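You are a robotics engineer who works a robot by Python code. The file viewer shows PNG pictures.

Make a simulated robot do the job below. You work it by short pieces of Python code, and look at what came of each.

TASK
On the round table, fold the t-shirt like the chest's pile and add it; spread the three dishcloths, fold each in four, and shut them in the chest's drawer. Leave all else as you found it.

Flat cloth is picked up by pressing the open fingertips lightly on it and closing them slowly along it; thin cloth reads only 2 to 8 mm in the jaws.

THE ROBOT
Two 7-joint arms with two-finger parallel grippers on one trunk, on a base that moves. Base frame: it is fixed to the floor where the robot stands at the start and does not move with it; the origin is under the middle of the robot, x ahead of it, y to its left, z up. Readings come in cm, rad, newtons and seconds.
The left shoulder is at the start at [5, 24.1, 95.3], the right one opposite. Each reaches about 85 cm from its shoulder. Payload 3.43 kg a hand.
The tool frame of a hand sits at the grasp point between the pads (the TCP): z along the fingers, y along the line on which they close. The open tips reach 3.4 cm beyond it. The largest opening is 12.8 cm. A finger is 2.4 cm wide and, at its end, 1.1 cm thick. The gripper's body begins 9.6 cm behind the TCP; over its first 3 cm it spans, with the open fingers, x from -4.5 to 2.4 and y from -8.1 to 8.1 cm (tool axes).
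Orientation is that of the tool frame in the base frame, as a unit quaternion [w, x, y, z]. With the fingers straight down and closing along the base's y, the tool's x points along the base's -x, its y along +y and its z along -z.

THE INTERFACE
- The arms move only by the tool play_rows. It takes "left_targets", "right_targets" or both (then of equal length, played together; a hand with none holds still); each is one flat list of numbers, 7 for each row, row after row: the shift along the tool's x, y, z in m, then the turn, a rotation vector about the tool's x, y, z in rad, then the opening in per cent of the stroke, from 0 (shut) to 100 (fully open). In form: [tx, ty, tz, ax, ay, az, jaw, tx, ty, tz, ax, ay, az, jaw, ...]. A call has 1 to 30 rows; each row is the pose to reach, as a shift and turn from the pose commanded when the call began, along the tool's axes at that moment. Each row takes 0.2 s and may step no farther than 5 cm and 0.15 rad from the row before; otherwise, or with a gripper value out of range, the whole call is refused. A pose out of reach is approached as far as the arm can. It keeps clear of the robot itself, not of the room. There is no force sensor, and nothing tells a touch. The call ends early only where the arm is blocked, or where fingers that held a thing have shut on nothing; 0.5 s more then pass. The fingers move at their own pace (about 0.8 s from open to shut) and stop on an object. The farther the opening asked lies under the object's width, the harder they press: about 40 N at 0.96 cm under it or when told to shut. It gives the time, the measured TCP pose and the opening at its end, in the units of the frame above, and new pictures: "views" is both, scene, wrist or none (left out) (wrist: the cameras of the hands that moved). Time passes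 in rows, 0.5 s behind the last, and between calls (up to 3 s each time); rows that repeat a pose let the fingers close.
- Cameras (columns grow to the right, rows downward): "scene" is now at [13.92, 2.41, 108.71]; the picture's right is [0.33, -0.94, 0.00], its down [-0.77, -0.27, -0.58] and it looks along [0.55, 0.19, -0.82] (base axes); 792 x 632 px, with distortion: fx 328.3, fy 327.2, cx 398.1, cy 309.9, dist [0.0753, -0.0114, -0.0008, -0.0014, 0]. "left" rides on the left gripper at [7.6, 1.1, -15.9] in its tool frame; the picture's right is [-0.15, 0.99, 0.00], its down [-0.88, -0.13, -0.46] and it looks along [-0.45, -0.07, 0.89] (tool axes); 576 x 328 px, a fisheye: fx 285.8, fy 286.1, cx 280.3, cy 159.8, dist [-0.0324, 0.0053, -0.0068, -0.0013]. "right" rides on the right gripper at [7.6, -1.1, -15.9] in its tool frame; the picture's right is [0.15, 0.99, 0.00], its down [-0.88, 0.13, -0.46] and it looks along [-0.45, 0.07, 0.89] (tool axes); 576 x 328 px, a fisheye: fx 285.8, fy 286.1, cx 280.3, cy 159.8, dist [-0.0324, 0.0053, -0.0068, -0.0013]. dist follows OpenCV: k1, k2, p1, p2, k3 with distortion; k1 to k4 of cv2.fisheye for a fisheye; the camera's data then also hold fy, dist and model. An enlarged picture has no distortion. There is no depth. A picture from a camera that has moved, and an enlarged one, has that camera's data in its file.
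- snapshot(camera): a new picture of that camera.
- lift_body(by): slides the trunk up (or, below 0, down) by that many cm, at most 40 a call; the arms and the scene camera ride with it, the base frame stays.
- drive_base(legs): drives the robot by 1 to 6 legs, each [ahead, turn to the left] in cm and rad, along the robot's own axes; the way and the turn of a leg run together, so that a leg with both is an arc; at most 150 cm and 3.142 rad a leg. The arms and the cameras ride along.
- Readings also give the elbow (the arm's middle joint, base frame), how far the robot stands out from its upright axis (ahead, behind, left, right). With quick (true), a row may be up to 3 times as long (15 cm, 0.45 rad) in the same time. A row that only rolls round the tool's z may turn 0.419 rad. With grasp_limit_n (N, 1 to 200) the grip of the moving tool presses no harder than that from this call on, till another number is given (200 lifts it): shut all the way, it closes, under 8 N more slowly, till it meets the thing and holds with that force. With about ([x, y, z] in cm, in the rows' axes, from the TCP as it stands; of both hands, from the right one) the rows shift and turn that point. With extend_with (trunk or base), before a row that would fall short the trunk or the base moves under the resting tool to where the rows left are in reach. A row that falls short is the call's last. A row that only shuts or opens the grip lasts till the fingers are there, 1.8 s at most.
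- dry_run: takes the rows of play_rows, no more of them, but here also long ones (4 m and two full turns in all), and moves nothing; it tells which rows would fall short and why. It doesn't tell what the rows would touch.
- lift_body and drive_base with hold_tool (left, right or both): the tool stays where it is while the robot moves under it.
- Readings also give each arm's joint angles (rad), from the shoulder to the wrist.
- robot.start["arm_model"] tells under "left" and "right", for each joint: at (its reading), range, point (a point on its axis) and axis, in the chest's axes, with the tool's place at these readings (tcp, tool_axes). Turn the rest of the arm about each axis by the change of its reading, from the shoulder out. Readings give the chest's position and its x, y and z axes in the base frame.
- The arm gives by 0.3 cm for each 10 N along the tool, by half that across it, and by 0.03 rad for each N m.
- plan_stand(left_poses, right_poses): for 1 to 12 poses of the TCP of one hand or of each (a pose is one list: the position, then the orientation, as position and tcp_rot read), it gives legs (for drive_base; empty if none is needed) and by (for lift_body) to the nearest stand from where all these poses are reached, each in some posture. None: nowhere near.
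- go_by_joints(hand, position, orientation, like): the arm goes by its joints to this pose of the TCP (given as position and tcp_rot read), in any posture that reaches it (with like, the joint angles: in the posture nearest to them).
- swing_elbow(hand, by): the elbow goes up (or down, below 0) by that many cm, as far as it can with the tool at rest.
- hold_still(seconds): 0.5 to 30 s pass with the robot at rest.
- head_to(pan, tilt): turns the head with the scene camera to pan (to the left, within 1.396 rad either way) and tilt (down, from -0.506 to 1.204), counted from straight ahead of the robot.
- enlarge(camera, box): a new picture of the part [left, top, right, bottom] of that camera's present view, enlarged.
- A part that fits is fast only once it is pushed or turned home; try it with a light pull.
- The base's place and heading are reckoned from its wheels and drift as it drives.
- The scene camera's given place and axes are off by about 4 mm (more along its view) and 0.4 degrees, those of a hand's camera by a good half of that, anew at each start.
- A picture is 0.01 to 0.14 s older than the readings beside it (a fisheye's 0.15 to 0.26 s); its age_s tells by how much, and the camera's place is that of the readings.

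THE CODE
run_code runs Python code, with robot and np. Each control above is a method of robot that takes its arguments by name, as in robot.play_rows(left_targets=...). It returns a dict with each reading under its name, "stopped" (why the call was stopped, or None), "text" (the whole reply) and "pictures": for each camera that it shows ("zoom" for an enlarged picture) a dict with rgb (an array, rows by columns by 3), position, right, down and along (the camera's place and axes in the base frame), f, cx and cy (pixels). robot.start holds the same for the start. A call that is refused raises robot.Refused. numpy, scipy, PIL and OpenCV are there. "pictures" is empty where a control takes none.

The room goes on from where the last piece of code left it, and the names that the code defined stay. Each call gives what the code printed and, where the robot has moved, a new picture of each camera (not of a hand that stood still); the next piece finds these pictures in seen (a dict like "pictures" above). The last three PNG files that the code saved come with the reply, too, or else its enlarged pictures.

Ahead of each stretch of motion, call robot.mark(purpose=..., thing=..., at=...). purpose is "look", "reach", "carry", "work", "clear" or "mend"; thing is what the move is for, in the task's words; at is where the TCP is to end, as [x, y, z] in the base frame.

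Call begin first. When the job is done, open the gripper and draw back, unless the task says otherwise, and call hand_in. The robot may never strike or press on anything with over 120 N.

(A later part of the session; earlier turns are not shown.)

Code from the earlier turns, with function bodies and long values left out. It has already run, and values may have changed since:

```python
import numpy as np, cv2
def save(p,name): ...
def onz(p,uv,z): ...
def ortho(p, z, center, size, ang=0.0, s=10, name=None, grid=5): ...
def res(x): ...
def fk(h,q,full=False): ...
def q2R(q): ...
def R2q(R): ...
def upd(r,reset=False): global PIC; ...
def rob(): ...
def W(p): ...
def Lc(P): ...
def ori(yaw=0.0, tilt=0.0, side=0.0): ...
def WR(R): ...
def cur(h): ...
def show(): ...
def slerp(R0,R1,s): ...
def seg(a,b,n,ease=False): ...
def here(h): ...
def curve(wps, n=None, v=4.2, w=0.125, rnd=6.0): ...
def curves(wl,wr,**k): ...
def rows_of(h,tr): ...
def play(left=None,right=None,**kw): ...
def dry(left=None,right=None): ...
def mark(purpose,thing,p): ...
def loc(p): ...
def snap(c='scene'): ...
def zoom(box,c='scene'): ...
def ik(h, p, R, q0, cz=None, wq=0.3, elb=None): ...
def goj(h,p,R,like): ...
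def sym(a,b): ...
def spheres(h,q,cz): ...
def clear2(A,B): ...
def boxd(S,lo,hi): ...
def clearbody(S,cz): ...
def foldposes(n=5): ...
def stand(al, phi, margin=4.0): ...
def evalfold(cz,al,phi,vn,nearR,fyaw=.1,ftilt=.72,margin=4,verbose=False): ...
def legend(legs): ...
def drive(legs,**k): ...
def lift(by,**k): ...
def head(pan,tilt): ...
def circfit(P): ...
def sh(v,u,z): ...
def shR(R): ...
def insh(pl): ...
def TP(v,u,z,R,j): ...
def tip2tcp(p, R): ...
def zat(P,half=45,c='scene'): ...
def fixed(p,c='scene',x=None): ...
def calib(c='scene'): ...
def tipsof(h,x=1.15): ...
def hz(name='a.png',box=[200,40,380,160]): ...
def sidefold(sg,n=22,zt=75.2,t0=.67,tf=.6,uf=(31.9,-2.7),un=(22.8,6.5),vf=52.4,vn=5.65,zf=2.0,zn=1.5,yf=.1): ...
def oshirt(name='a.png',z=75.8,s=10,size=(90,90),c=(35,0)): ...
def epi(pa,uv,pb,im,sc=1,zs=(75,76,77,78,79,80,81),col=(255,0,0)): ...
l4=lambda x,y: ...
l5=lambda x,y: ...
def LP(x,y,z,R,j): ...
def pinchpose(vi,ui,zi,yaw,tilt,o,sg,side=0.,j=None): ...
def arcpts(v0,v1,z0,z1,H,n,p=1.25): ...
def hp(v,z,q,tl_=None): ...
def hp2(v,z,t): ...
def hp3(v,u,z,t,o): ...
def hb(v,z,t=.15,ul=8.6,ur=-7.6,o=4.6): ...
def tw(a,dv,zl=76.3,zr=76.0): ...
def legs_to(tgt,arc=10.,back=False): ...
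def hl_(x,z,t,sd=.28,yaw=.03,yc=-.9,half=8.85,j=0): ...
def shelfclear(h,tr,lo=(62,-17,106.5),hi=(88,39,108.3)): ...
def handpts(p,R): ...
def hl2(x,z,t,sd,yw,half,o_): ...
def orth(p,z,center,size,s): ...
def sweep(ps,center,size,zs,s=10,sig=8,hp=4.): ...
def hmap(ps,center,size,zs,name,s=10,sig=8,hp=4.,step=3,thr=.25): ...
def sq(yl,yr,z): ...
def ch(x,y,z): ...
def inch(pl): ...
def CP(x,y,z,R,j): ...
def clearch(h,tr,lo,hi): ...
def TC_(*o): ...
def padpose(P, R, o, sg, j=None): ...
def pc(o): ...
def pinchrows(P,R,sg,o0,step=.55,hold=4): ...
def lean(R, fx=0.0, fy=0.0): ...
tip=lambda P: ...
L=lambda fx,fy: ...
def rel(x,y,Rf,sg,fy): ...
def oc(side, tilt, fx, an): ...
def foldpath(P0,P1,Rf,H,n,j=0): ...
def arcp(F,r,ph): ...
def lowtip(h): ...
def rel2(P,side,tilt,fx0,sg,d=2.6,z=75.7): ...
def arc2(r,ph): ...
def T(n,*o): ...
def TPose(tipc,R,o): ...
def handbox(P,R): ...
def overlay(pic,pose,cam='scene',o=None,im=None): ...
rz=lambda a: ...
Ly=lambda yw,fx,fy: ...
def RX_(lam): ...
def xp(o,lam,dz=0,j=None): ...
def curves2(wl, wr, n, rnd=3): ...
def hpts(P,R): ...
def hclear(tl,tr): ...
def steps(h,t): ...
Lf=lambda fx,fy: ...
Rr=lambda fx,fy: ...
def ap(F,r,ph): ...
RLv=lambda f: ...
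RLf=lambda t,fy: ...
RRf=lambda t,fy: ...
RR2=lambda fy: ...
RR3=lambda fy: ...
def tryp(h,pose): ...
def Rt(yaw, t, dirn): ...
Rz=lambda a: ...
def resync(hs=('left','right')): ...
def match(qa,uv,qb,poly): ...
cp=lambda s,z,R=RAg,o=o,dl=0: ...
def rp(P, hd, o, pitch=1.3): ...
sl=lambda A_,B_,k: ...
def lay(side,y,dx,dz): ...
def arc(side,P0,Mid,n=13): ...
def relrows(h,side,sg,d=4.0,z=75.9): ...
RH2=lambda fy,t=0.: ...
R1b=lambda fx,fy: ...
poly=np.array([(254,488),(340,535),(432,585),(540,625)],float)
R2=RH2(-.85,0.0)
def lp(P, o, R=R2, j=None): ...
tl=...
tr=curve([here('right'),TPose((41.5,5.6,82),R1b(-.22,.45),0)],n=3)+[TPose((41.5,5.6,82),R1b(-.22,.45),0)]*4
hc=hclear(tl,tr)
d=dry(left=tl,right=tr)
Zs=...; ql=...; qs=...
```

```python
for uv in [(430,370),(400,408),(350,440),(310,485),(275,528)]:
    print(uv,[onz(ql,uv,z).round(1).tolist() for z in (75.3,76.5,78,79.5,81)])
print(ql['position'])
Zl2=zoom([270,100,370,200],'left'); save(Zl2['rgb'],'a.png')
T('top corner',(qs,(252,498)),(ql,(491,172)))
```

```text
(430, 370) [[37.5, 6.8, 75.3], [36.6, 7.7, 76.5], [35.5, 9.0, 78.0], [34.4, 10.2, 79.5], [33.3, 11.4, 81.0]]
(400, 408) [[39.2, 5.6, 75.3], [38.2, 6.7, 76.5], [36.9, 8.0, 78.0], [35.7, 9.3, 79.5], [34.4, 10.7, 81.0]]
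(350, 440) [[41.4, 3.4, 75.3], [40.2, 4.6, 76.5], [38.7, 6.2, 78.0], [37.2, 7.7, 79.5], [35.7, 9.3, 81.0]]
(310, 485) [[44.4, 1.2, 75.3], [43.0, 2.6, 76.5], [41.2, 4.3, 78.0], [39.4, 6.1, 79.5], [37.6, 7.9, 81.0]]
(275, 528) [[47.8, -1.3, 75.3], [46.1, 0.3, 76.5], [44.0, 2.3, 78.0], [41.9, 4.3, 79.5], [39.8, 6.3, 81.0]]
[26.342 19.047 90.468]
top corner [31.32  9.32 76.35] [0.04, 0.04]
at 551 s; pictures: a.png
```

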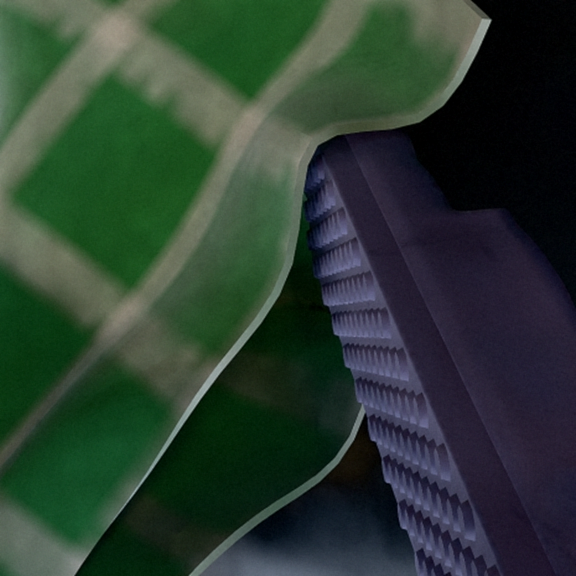

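```python
Ry=lambda yw,fy=-.82,fx=0:lean(ori(yw,0),fx,fy)
wl=[here('left'),lp((34.6,9.0,76.6),6,Ry(-.1,-.85)),lp((36.8,11.3,77.0),6.2,Ry(-.6)),lp((39.4,10.6,76.8),6.4,Ry(-1.0)),lp((39.8,8.0,76.45),6.4,Ry(-1.05)),lp((39.6,5.6,76.4),6.2,Ry(-1.05))]
tl=curve(wl,w=.145,v=2.5,rnd=1.5)
tl+=[lp((38.2,5.2,76.4),5.4,Ry(-.98)),lp((36.8,5.3,76.4),4.6,Ry(-.88))]
hc=hclear(tl,[here('right')]*len(tl)); print(len(tl),steps('left',tl),hc); d=dry(left=tl)
print([ (t[0]+t[1][:,2]*3.4+t[1][:,1]*t[2]*.064).round(1).tolist() for t in tl])
```

```text
12 (np.float64(2.46), 0.139) [4.8, 4.9, 5.3, 6.1, 7.2, 7.8, 7.5, 7.1, 6.0, 5.3, 6.0, 6.9]
every row is in reach
[[34.4, 8.2, 76.4], [35.0, 9.4, 76.6], [35.6, 10.1, 76.7], [36.2, 10.7, 76.8], [36.9, 11.2, 77.0], [37.8, 11.1, 76.9], [38.7, 10.8, 76.8], [39.5, 10.1, 76.7], [39.8, 7.6, 76.4], [39.6, 5.6, 76.4], [38.2, 5.2, 76.4], [36.8, 5.3, 76.4]]
at 551 s; pictures: scene
```

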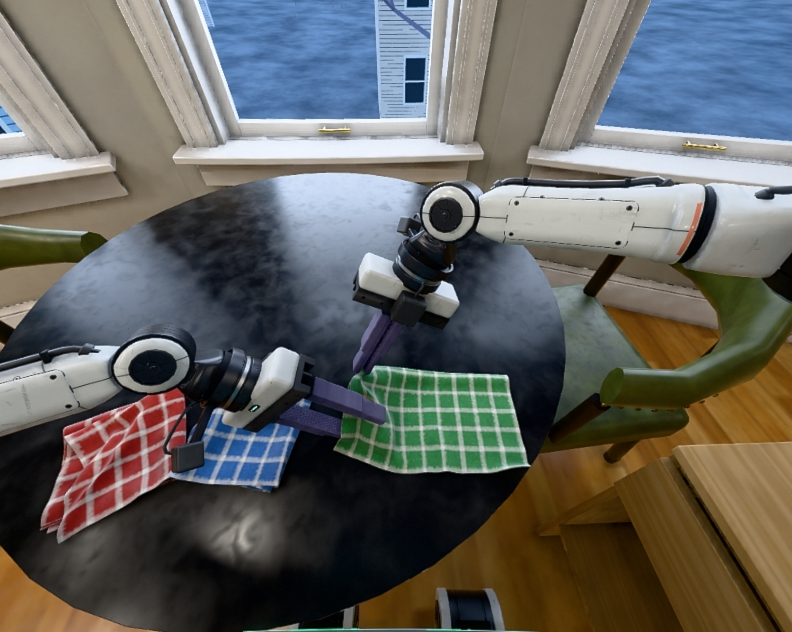

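```python
mark('mend','green dishcloth',tl[7][0]); r=play(left=tl[:8]); show()
Zs=zat((36,6,78),60); save(Zs['rgb'],'z.png')
Zl=zoom([190,50,380,240],'left'); 
qs,ql=loc(fixed(Zs,'scene')),loc(fixed(Zl,'left'))
save(overlay(Zl,tl[9],'left'),'a.png')
```

```text
left loc [36.749 11.495 80.35 ] err [-0.005  0.032  0.041] rerr 0.003 open 6.35 q [0.792, 1.087, -1.197, 2.007, 1.785, -0.841, -0.424] elb [ 16.662  50.592 101.8  ]
right loc [42.229  4.279 85.02 ] err [0.012 0.146 0.038] rerr 0.007 open 0.3 q [1.504, 0.344, -1.696, 1.529, 1.923, -1.1, -2.119] elb [ 34.386 -32.837 110.3  ]
t 553.3 rob [ 5.8   35.4    1.162] chest z 112.54 out [56.0, 28.0, 58.0, 39.0]
at 553 s; pictures: scene, left, z.png, a.png
```

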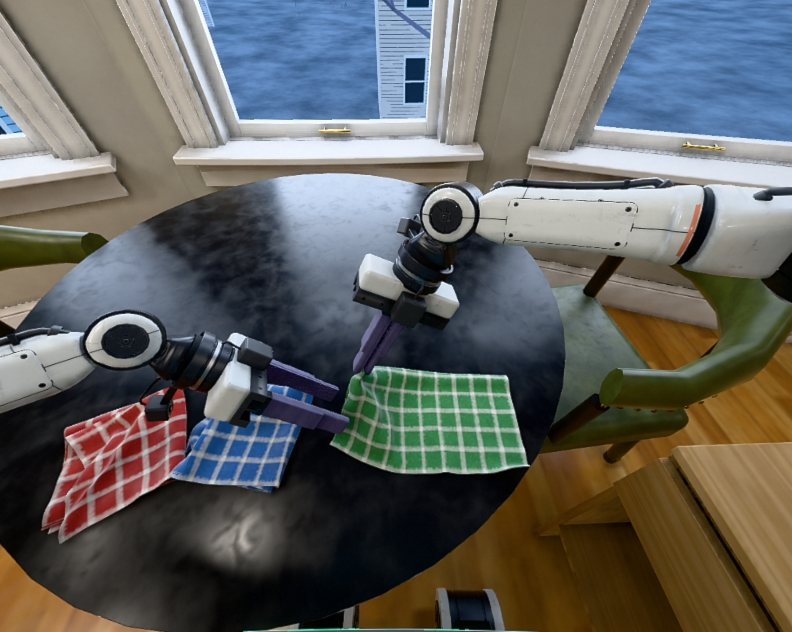

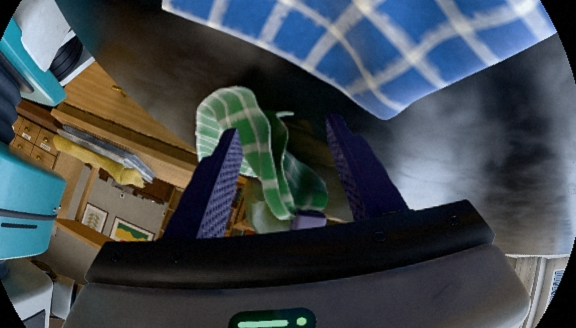

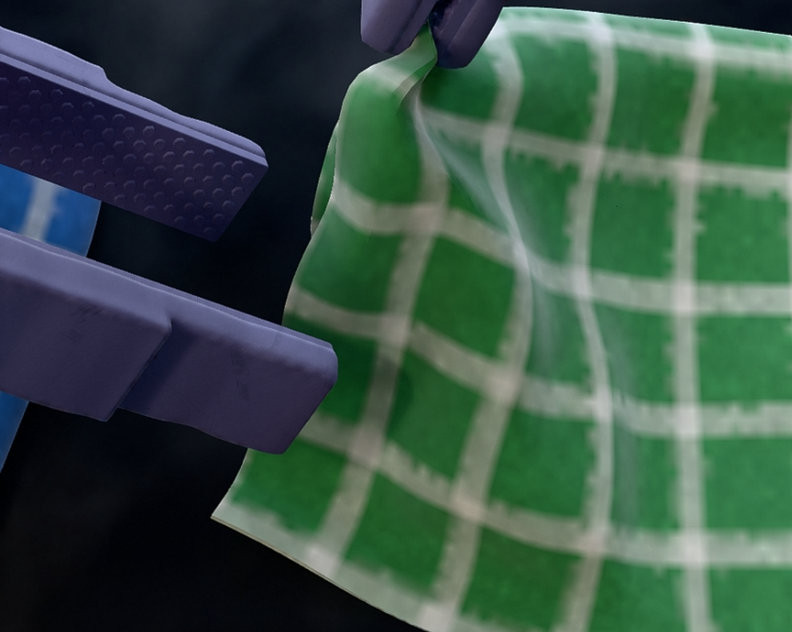

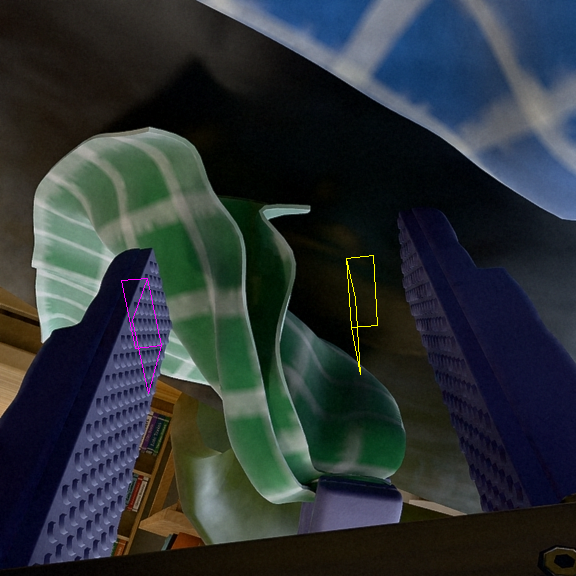

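```python
print(onz(ql,(310,208),75.2).round(1),onz(ql,(262,212),75.3).round(1))
t2=[lp((39.8,7.8,76.45),6.6,Ry(-1.05)),lp((39.5,5.4,76.4),6.6,Ry(-1.05)),lp((38.2,4.9,76.4),5.8,Ry(-1.0)),lp((36.8,5.0,76.45),5.0,Ry(-.92)),lp((35.6,5.2,76.55),4.4,Ry(-.84))]
print(steps('left',t2),hclear(t2,[here('right')]*5)); d=dry(left=t2)
mark('reach','green dishcloth',t2[-1][0]); r=play(left=t2); show()
Zs=zat((35,6,78),55); save(Zs['rgb'],'z.png')
Zl=zoom([200,60,370,230],'left'); save(Zl['rgb'],'a.png')
qs,ql=loc(fixed(Zs,'scene')),loc(fixed(Zl,'left'))
```

```text
[37.2  7.6 75.2] [36.1  6.3 75.3]
(np.float64(2.42), 0.08) [6.1, 5.4, 6.2, 7.1, 7.8]
every row is in reach
left loc [33.986  6.778 79.98 ] err [0.024 0.094 0.037] rerr 0.004 open 4.37 q [0.81, 1.012, -1.279, 2.112, 1.569, -0.773, -0.012] elb [ 18.112  49.258 100.5  ]
right loc [42.207  4.28  85.02 ] err [-0.011  0.147  0.038] rerr 0.007 open 0.3 q [1.504, 0.344, -1.696, 1.531, 1.923, -1.1, -2.119] elb [ 34.386 -32.837 110.3  ]
t 554.6 rob [ 5.8   35.4    1.162] chest z 112.5 out [56.0, 28.0, 56.0, 39.0]
at 555 s; pictures: scene, left, z.png, a.png
```

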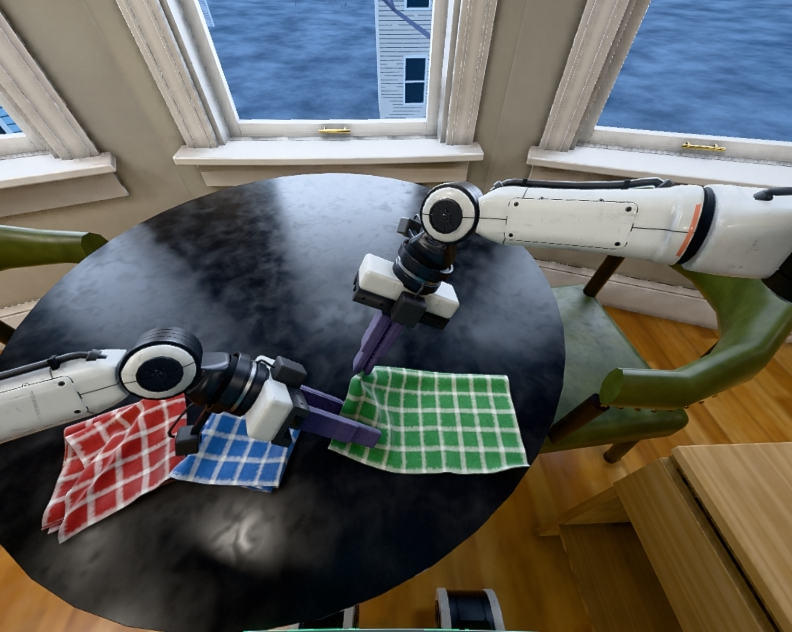

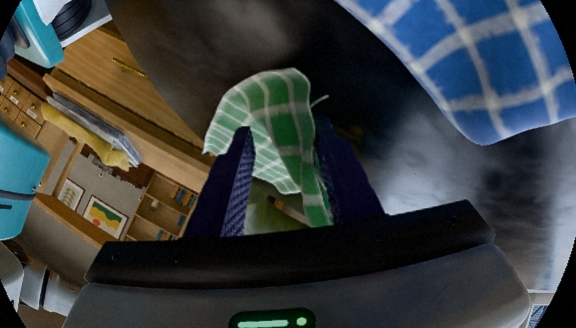

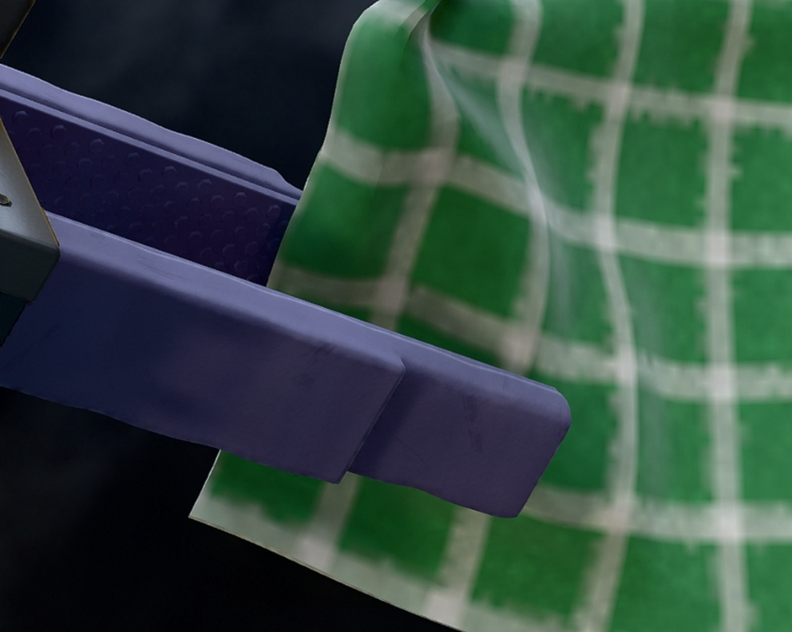

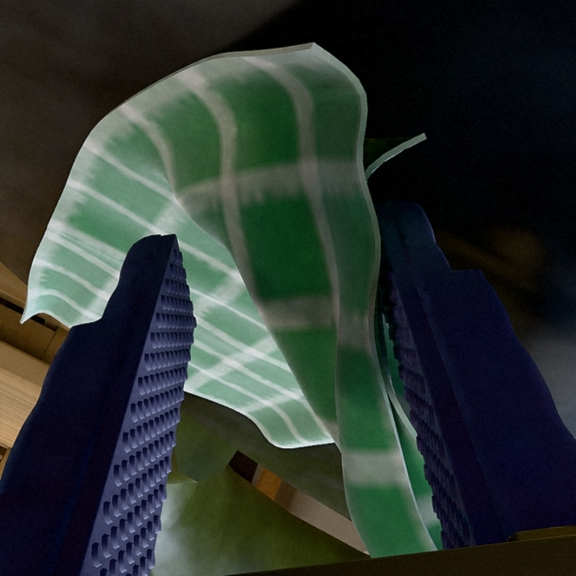

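```python
Rg=Ry(-.72)
t3=[lp((35.0,5.2,76.55),3.4,Ry(-.78)),lp((34.6,5.3,76.55),2.3,Rg),lp((34.5,5.3,76.55),1.4,Rg)]+[lp((34.5,5.3,76.55),o,Rg,0) for o in (.7,.35,.35,.35)]
print(steps('left',t3))
mark('reach','green dishcloth',t3[-1][0]); r=play(left=t3); show()
Zs=zat((35,5,78),60); save(Zs['rgb'],'z.png')
Zl=zoom([210,50,360,200],'left'); save(Zl['rgb'],'a.png')
qs,ql=loc(fixed(Zs,'scene')),loc(fixed(Zl,'left'))
```

```text
(np.float64(0.42), 0.06)
left loc [34.365  7.716 78.99 ] err [-0.02   0.02   0.024] rerr 0.006 open 0.28 q [0.787, 1.023, -1.272, 2.077, 1.611, -0.766, 0.028] elb [ 17.717  49.415 100.4  ]
right loc [42.22   4.275 85.01 ] err [0.003 0.142 0.028] rerr 0.007 open 0.3 q [1.504, 0.344, -1.696, 1.531, 1.923, -1.1, -2.119] elb [ 34.386 -32.837 110.3  ]
t 556.1 rob [ 5.8   35.4    1.162] chest z 112.5 out [56.0, 28.0, 56.0, 39.0]
at 556 s; pictures: scene, left, z.png, a.png
```

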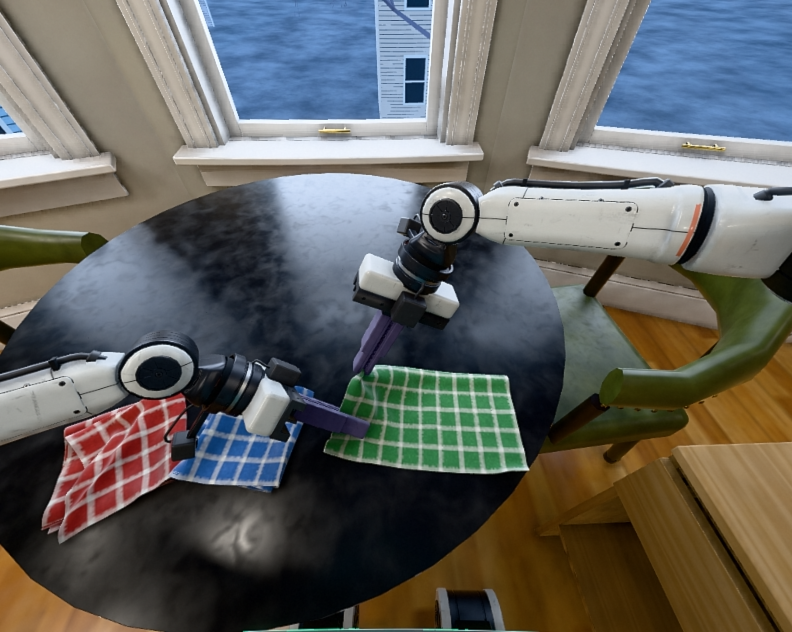

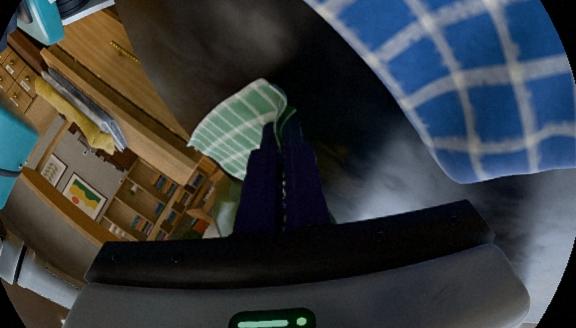

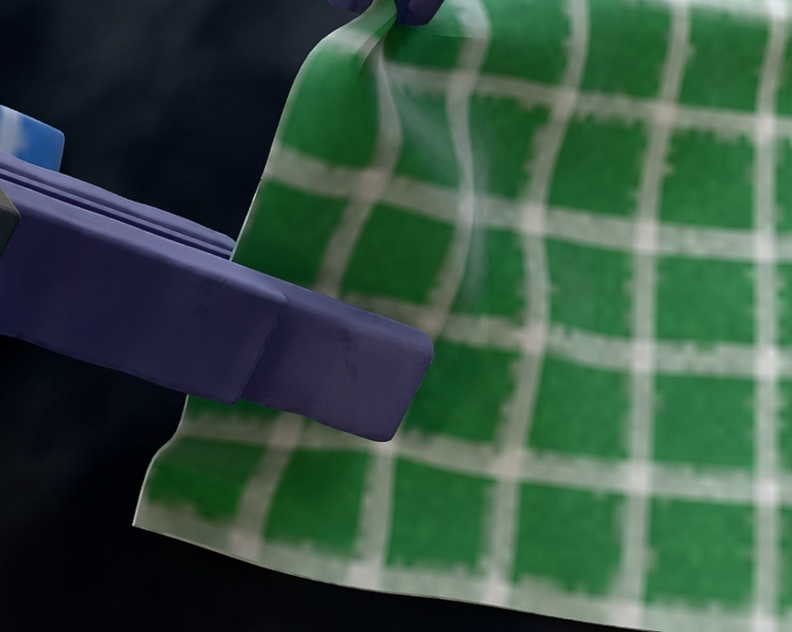

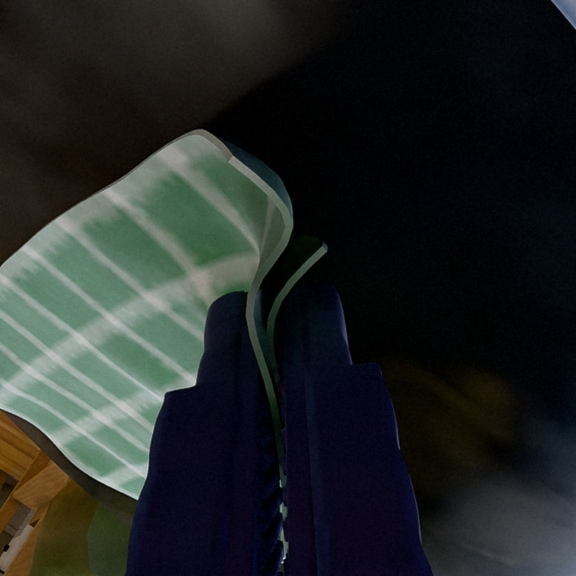

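```python
Zs=zat((37,-6,76),115); save(Zs['rgb'],'z.png'); qs=loc(fixed(Zs,'scene')); ortho(qs,75.3,(37,-5),(36,36),0,21,'o.png',5)
```

```text
at 556 s; pictures: z.png, o.png
```

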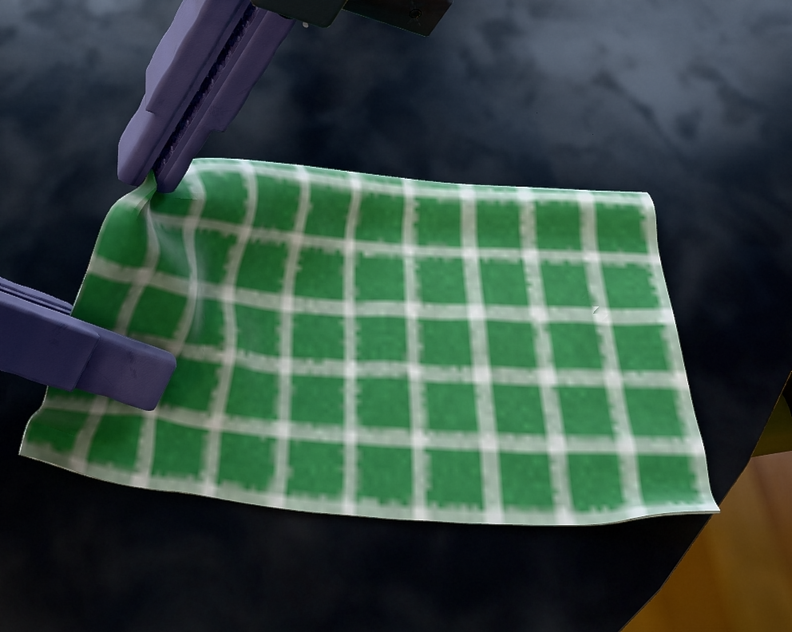

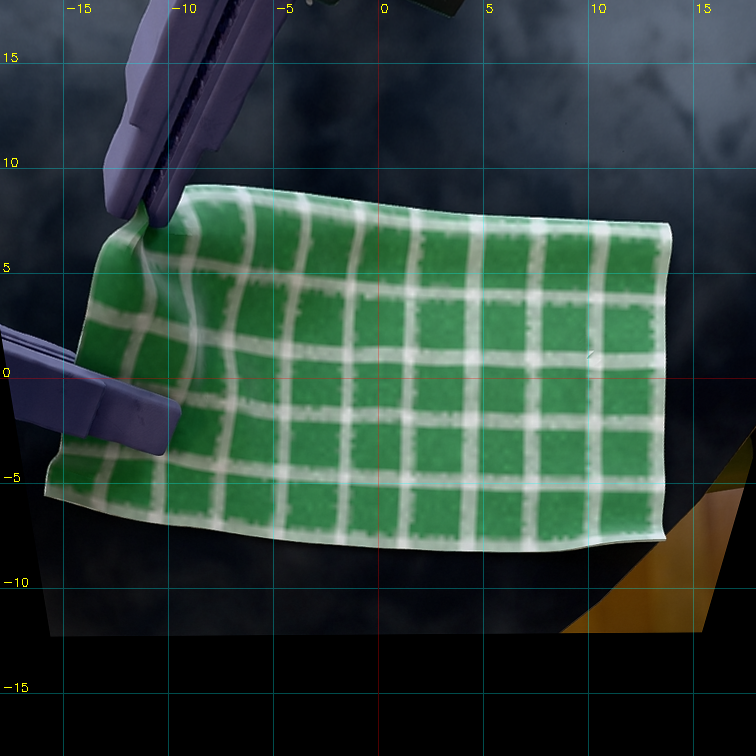

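```python
R1c=lambda fx,fy:lean(ori(np.pi,0),fx,fy)
Lp=[((34.2,4.4,80.3),Ry(-.42,-.8,.03)),((34.1,1.2,83.6),Ry(-.15,-.75,.06)),((34.0,-3.5,84.8),Ry(0,-.68,.08)),((33.9,-8.4,83.5),Ry(0,-.62,.08)),((33.8,-11.9,80.0),Ry(0,-.58,.08)),((33.7,-13.1,76.7),Ry(0,-.55,.08))]
Rp=[((42.5,5.2,83),R1c(-.2,.42)),((42.9,1.8,85.6),R1c(-.18,.35)),((43.0,-3.5,86.9),R1c(-.15,.26)),((42.9,-9.5,85.2),R1c(-.13,.18)),((42.9,-13.6,80.9),R1c(-.12,.12)),((42.9,-15.0,76.5),R1c(-.1,.08))]
wl=[here('left')]+[TPose(p,R,0) for p,R in Lp]; wr=[here('right')]+[TPose(p,R,0) for p,R in Rp]
tl,tr=curves2(wl,wr,14)
hc=hclear(tl,tr); print(steps('left',tl),steps('right',tr),hc); d=dry(left=tl,right=tr)
print([round(float(np.linalg.norm(tip(a)-tip(b))),1) for a,b in zip(tl,tr)])
```

```text
(np.float64(2.45), 0.136) (np.float64(2.8), 0.045) [7.4, 6.3, 5.2, 4.2, 3.2, 2.5, 2.2, 2.0, 1.8, 1.7, 1.4, 1.3, 1.5, 1.5]
every row is in reach
[8.8, 8.7, 8.8, 8.9, 9.0, 9.1, 9.2, 9.2, 9.2, 9.2, 9.3, 9.3, 9.4, 9.4]
at 556 s; pictures: scene
```

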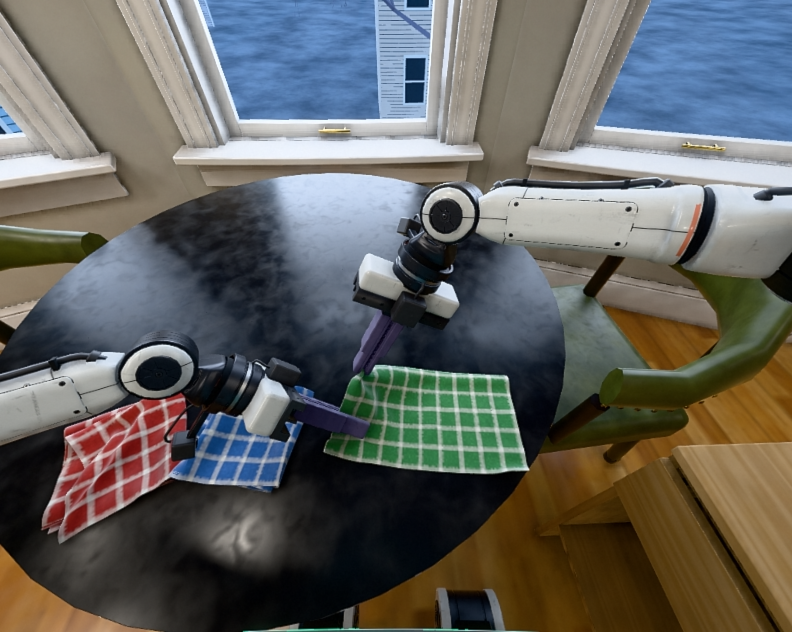

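```python
Lp=[((34.2,4.4,80.3),Ry(-.42,-.8,.03)),((34.1,1.2,83.6),Ry(-.15,-.77,.07)),((34.0,-3.5,84.8),Ry(0,-.72,.1)),((33.9,-8.4,83.5),Ry(0,-.68,.1)),((33.8,-11.9,80.0),Ry(0,-.66,.1)),((33.7,-13.1,76.8),Ry(0,-.64,.1))]
Rp=[((42.5,5.2,83),R1c(-.2,.44)),((42.9,1.8,85.6),R1c(-.2,.4)),((43.0,-3.5,86.9),R1c(-.18,.36)),((42.9,-9.5,85.2),R1c(-.16,.33)),((42.9,-13.6,80.9),R1c(-.15,.3)),((42.9,-15.0,76.6),R1c(-.14,.28))]
wl=[here('left')]+[TPose(p,R,0) for p,R in Lp]; wr=[here('right')]+[TPose(p,R,0) for p,R in Rp]
tl,tr=curves2(wl,wr,14)
hc=hclear(tl,tr); print(steps('left',tl),steps('right',tr),hc); d=dry(left=tl,right=tr)
if 'every row' in d['text'] and min(hc)>2.4:
    mark('work','green dishcloth',tl[-1][0]); r=play(left=tl,right=tr); show()
    Zs=zat((37,-11,77),70); save(Zs['rgb'],'z.png')
    Zl,Zr=hz('h.png',[170,30,400,230])
    qs,ql,qr=loc(fixed(Zs,'scene')),loc(fixed(Zl,'left')),loc(fixed(Zr,'right'))
```

```text
(np.float64(2.43), 0.136) (np.float64(2.87), 0.021) [7.4, 6.3, 5.4, 4.5, 3.8, 3.3, 2.9, 2.6, 2.6, 2.4, 2.4, 2.5, 2.4, 2.3]
every row is in reach
at 556 s; pictures: scene
```

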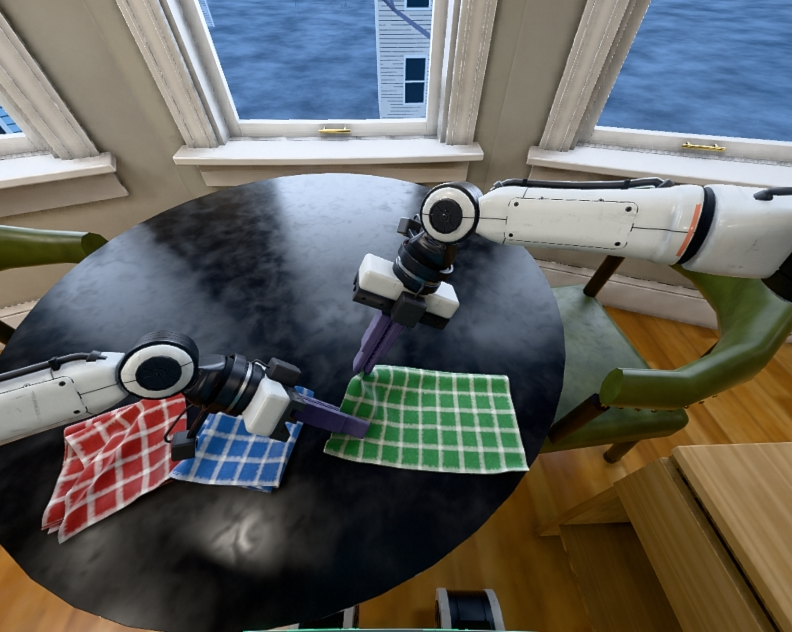

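```python
mark('work','green dishcloth',tl[-1][0]); r=play(left=tl,right=tr); show()
Zs=zat((37,-11,77),70); save(Zs['rgb'],'z.png')
Zl,Zr=hz('h.png',[170,30,400,230])
qs,ql,qr=loc(fixed(Zs,'scene')),loc(fixed(Zl,'left')),loc(fixed(Zr,'right'))
```

```text
left loc [ 33.954 -11.185  79.38 ] err [ 0.571 -0.112 -0.131] rerr 0.006 open 0.28 q [0.932, 0.347, -1.419, 1.969, 0.901, -1.068, 1.55] elb [28.76  32.729 94.9  ]
right loc [ 42.644 -15.321  80.12 ] err [-0.724  0.615  0.285] rerr 0.035 open 0.37 q [1.499, 0.775, -1.796, 1.707, 1.817, -1.178, -2.297] elb [ 28.011 -44.535 110.3  ]
t 559.4 rob [ 5.8   35.4    1.162] chest z 112.45 out [56.0, 28.0, 38.0, 51.0]
at 560 s; pictures: scene, right, left, z.png, h.png
```

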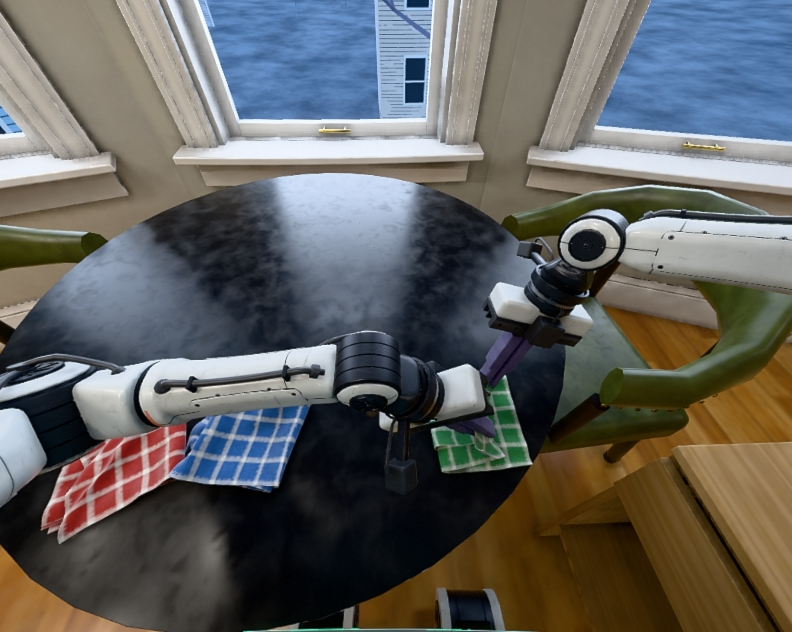

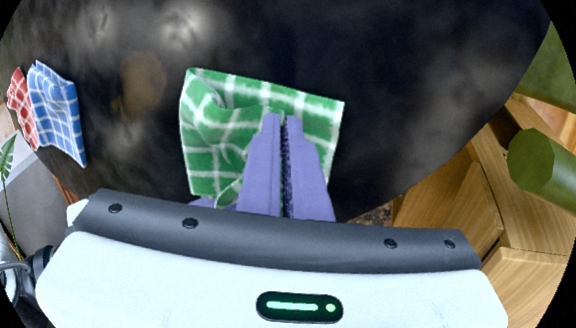

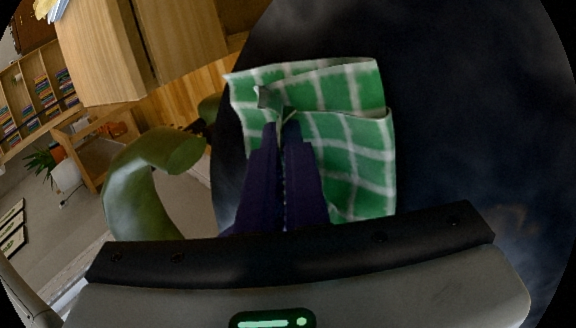

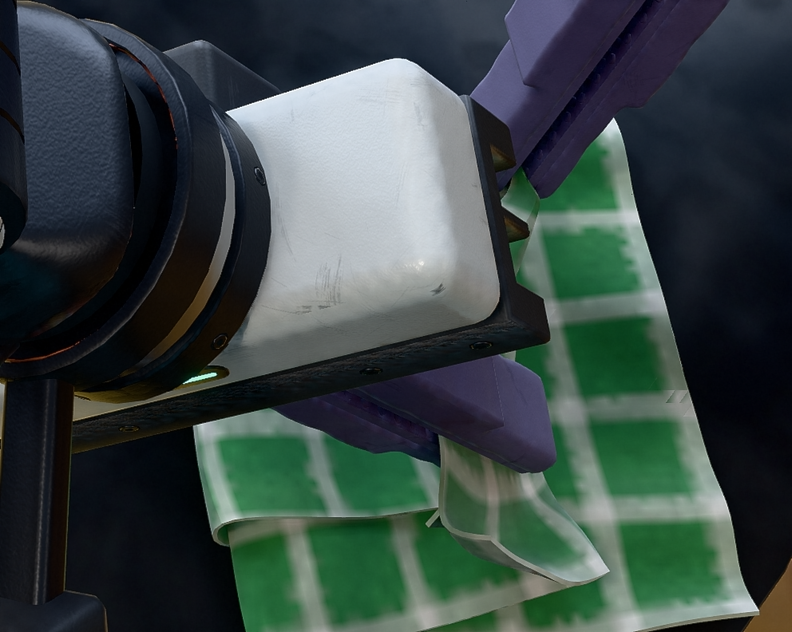

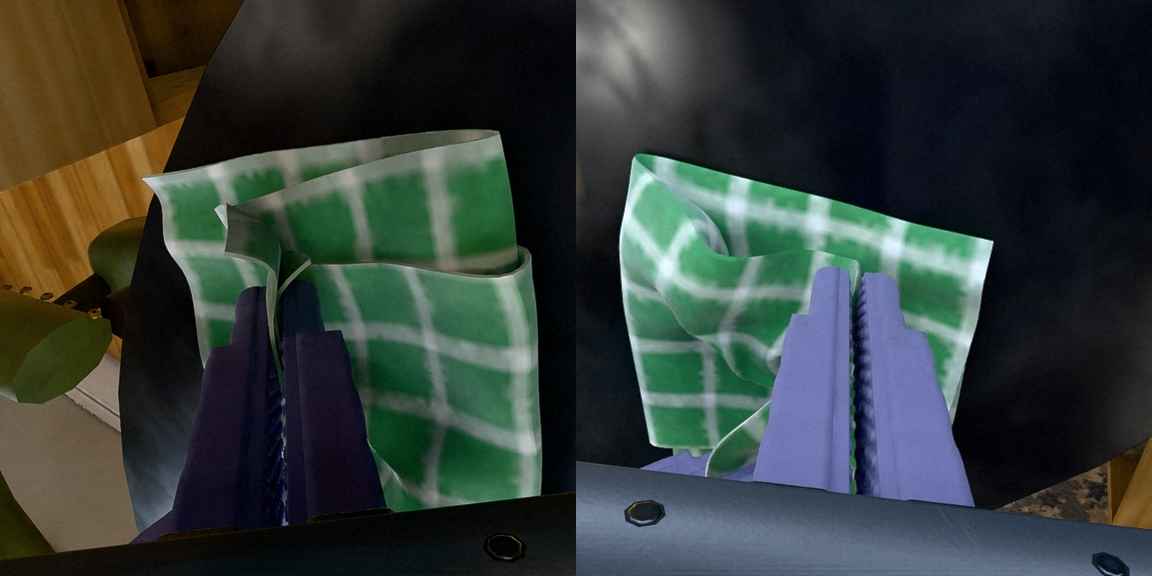

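```python
P,R,j=here('left'); b0=tip(here('left'))+[.5,0,0]
tl=[lp(b0+[0,.1,.1],1.4,R),lp(b0+[0,0,.05],2.4,Ry(0,-.58,.1)),lp(b0+[0,-1.2,0],2.6,Ry(0,-.5,.1)),lp(b0+[-.1,-3.0,-.05],2.6,Ry(0,-.45,.1)),lp(b0+[-.2,-4.8,-.05],2.6,Ry(0,-.45,.1)),lp(b0+[-.3,-6.3,.1],2.6,Ry(0,-.47,.1))]
Rr_=R1c(-.14,.28)
tr=[TPose((42.4,-14.7,76.8),Rr_,0),TPose((42.7,-15.0,76.8),Rr_,0),TPose((43.1,-15.5,76.7),Rr_,0),TPose((43.3,-15.9,76.6),Rr_,0),TPose((43.3,-16.0,76.5),Rr_,0),TPose((43.3,-16.0,76.5),Rr_,0)]
hc=hclear(tl,tr); print(steps('left',tl),steps('right',tr),hc); d=dry(left=tl,right=tr)
if 'every row' in d['text'] and min(hc)>1.5:
    mark('work','green dishcloth',tl[-1][0]); r=play(left=tl,right=tr); show()
    Zs=zat((37,-11,77),70); save(Zs['rgb'],'z.png')
    Zl,Zr=hz('h.png',[170,30,420,230])
```

```text
(np.float64(1.98), 0.08) (np.float64(0.65), 0.0) [1.4, 1.8, 2.0, 2.0, 2.2, 2.2]
every row is in reach
at 560 s; pictures: scene
```

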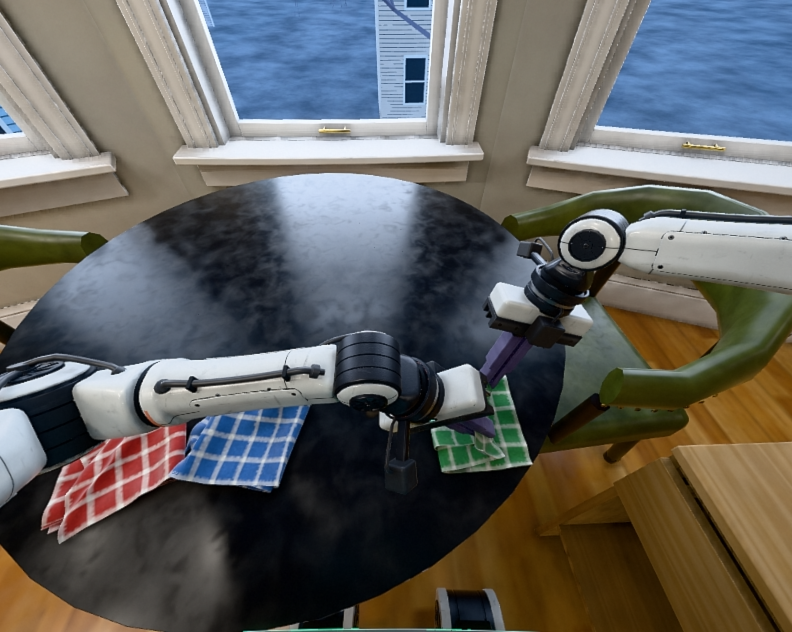

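```python
tl=[lp(b0+[0,.1,.1],1.4,Ry(0,-.63,.13)),lp(b0+[-.1,0,.05],2.4,Ry(0,-.58,.14)),lp(b0+[-.2,-1.2,0],2.6,Ry(0,-.5,.14)),lp(b0+[-.3,-3.0,-.05],2.6,Ry(0,-.45,.14)),lp(b0+[-.4,-4.8,-.05],2.6,Ry(0,-.45,.14)),lp(b0+[-.5,-6.3,.1],2.6,Ry(0,-.47,.14))]
hc=hclear(tl,tr); print(hc); d=dry(left=tl,right=tr)
if 'every row' in d['text']:
    mark('work','green dishcloth',tl[-1][0]); r=play(left=tl,right=tr); show()
    Zs=zat((37,-11,77),70); save(Zs['rgb'],'z.png')
    Zl,Zr=hz('h.png',[170,30,420,230])
```

```text
[1.7, 2.4, 2.7, 2.7, 2.9, 2.9]
every row is in reach
left loc [ 33.208 -19.049  80.46 ] err [ 0.008 -0.025 -0.026] rerr 0.004 open 2.58 q [1.033, -0.024, -1.464, 1.724, 0.866, -1.302, 1.679] elb [31.352 21.21  96.9  ]
right loc [ 43.588 -16.82   79.75 ] err [-0.181  0.117  0.015] rerr 0.010 open 0.3 q [1.496, 0.794, -1.796, 1.688, 1.792, -1.178, -2.323] elb [ 27.672 -45.009 110.4  ]
t 561.2 rob [ 5.8   35.4    1.162] chest z 112.55 out [56.0, 28.0, 29.0, 52.0]
at 561 s; pictures: scene, right, left, z.png, h.png
```

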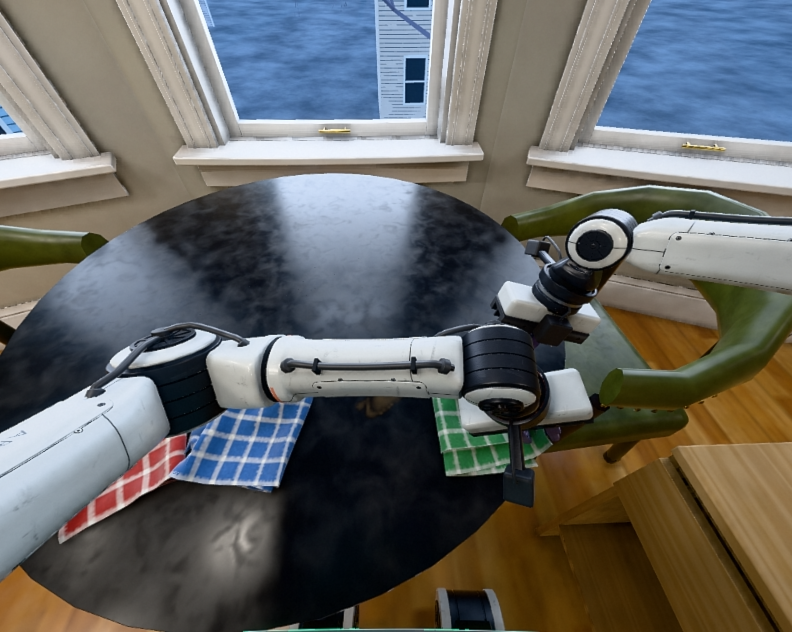

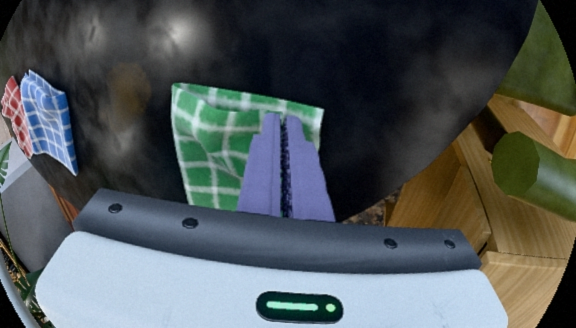

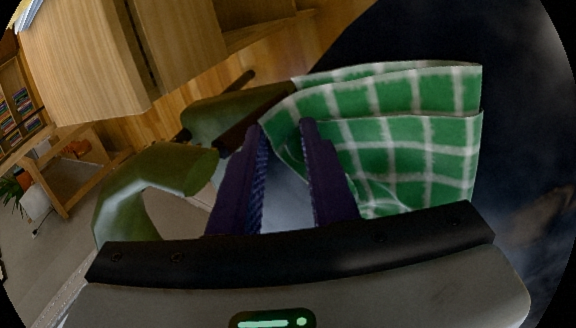

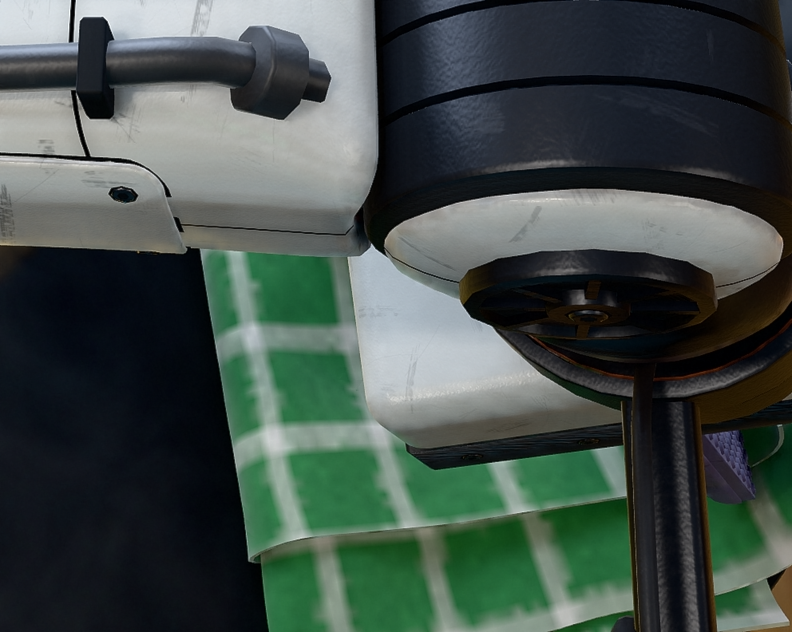

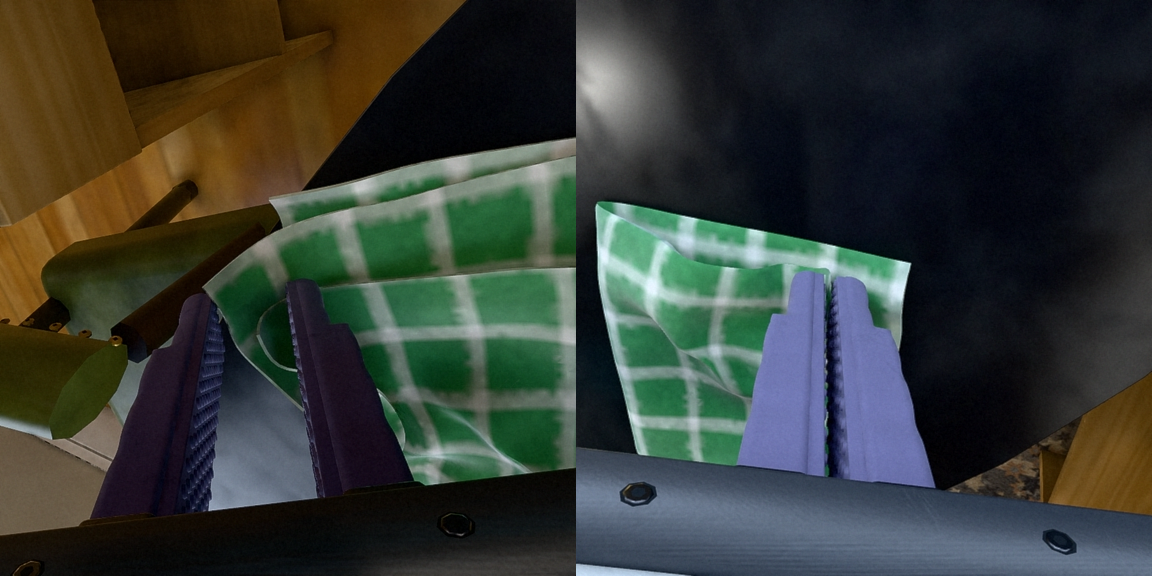

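```python
b1=b0+[-.5,-6.3,.1]
tl=[lp(b1+[0,-1.3,.1],2.6,Ry(0,-.5,.14)),lp(b1+[-.1,-1.8,1.6],2.6,Ry(0,-.55,.14)),lp(b1+[-.2,-1.0,4.2],2.8,Ry(0,-.6,.14))]
tl+=curve([tl[-1],TPose((32,-14,84),Ry(0,-.6,.12),3),TPose((33,3,86),Ry(0,-.5,.08),3.6)],n=6)
def rp2(P,o,R):  # right hand, +y (world) pad at P  (tool -y)
    return TPose(np.array(P,float)+R[:,1]*o/2,R,o)
tr=[rp2((43.3,-15.8,76.6),1.4,R1c(-.14,.2)),rp2((43.3,-15.6,76.4),2.8,R1c(-.12,.08)),rp2((43.2,-16.4,76.2),3.0,R1c(-.1,0.02)),rp2((43.2,-17.8,76.15),3.0,R1c(-.08,0.02)),rp2((43.2,-19.2,76.15),3.0,R1c(-.06,0.02)),rp2((43.2,-20.6,76.3),3.0,R1c(-.05,0.02)),rp2((43.4,-21.3,78.5),3.2,R1c(-.04,0.05)),rp2((44,-22,82),3.5,R1c(0,0.1)),rp2((44.5,-23,85.5),3.8,R1c(0.02,0.15))]
hc=hclear(tl,tr); print(steps('left',tl),steps('right',tr),hc); d=dry(left=tl,right=tr)
if 'every row' in d['text'] and min(hc)>1.9:
    mark('clear','green dishcloth',tr[-1][0]); r=play(left=tl,right=tr); show()
    Zs=zat((37,-12,76),75); save(Zs['rgb'],'z.png')
```

```text
(np.float64(5.31), 0.05) (np.float64(3.64), 0.122) [2.9, 2.7, 2.0, 2.6, 4.6, 8.1, 11.3, 16.4, 19.8]
every row is in reach
Traceback (most recent call last):
  File "code299", line 10, in <module>
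    mark('clear','green dishcloth',tr[-1][0]); r=play(left=tl,right=tr); show()
                                                 ~~~~^^^^^^^^^^^^^^^^^^
Refused: row 6 steps farther than a row can; nothing moved
at 561 s; pictures: scene
```

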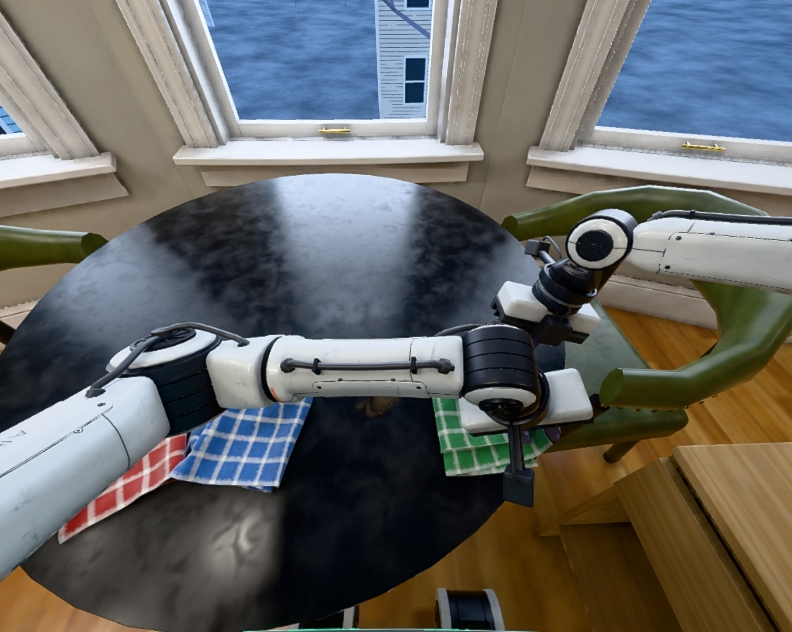

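```python
tl=tl[:3]+curve([tl[2],TPose((32,-14,84),Ry(0,-.6,.12),3),TPose((33,3,86),Ry(0,-.5,.08),3.6)],n=8)
tr=tr+[rp2((44.8,-24,87.5),3.9,R1c(0.03,0.18)),rp2((45,-24.5,88.5),4,R1c(0.04,0.2))]
hc=hclear(tl,tr); print(steps('left',tl),steps('right',tr),hc); d=dry(left=tl,right=tr)
if 'every row' in d['text'] and min(hc)>1.9:
    mark('clear','green dishcloth',tr[-1][0]); r=play(left=tl,right=tr); show()
    Zs=zat((37,-12,76),75); save(Zs['rgb'],'z.png')
```

```text
(np.float64(3.98), 0.05) (np.float64(3.64), 0.122) [2.9, 2.7, 2.0, 2.3, 3.4, 5.9, 7.2, 10.8, 15.7, 20.0, 21.9]
every row is in reach
left loc [32.702  4.685 89.02 ] err [-0.037  0.057  0.047] rerr 0.005 open 3.56 q [1.075, 0.787, -1.161, 2.339, 1.328, -1.328, 1.454] elb [ 25.43   44.691 102.2  ]
right loc [ 44.729 -27.027  91.47 ] err [-0.144  0.108  0.038] rerr 0.002 open 4.07 q [1.794, 1.086, -1.785, 1.852, 1.787, -1.361, -2.402] elb [ 20.459 -50.749 115.7  ]
t 564.0 rob [ 5.8   35.4    1.162] chest z 112.5 out [54.0, 28.0, 52.0, 57.0]
at 564 s; pictures: scene, right, left, z.png
```

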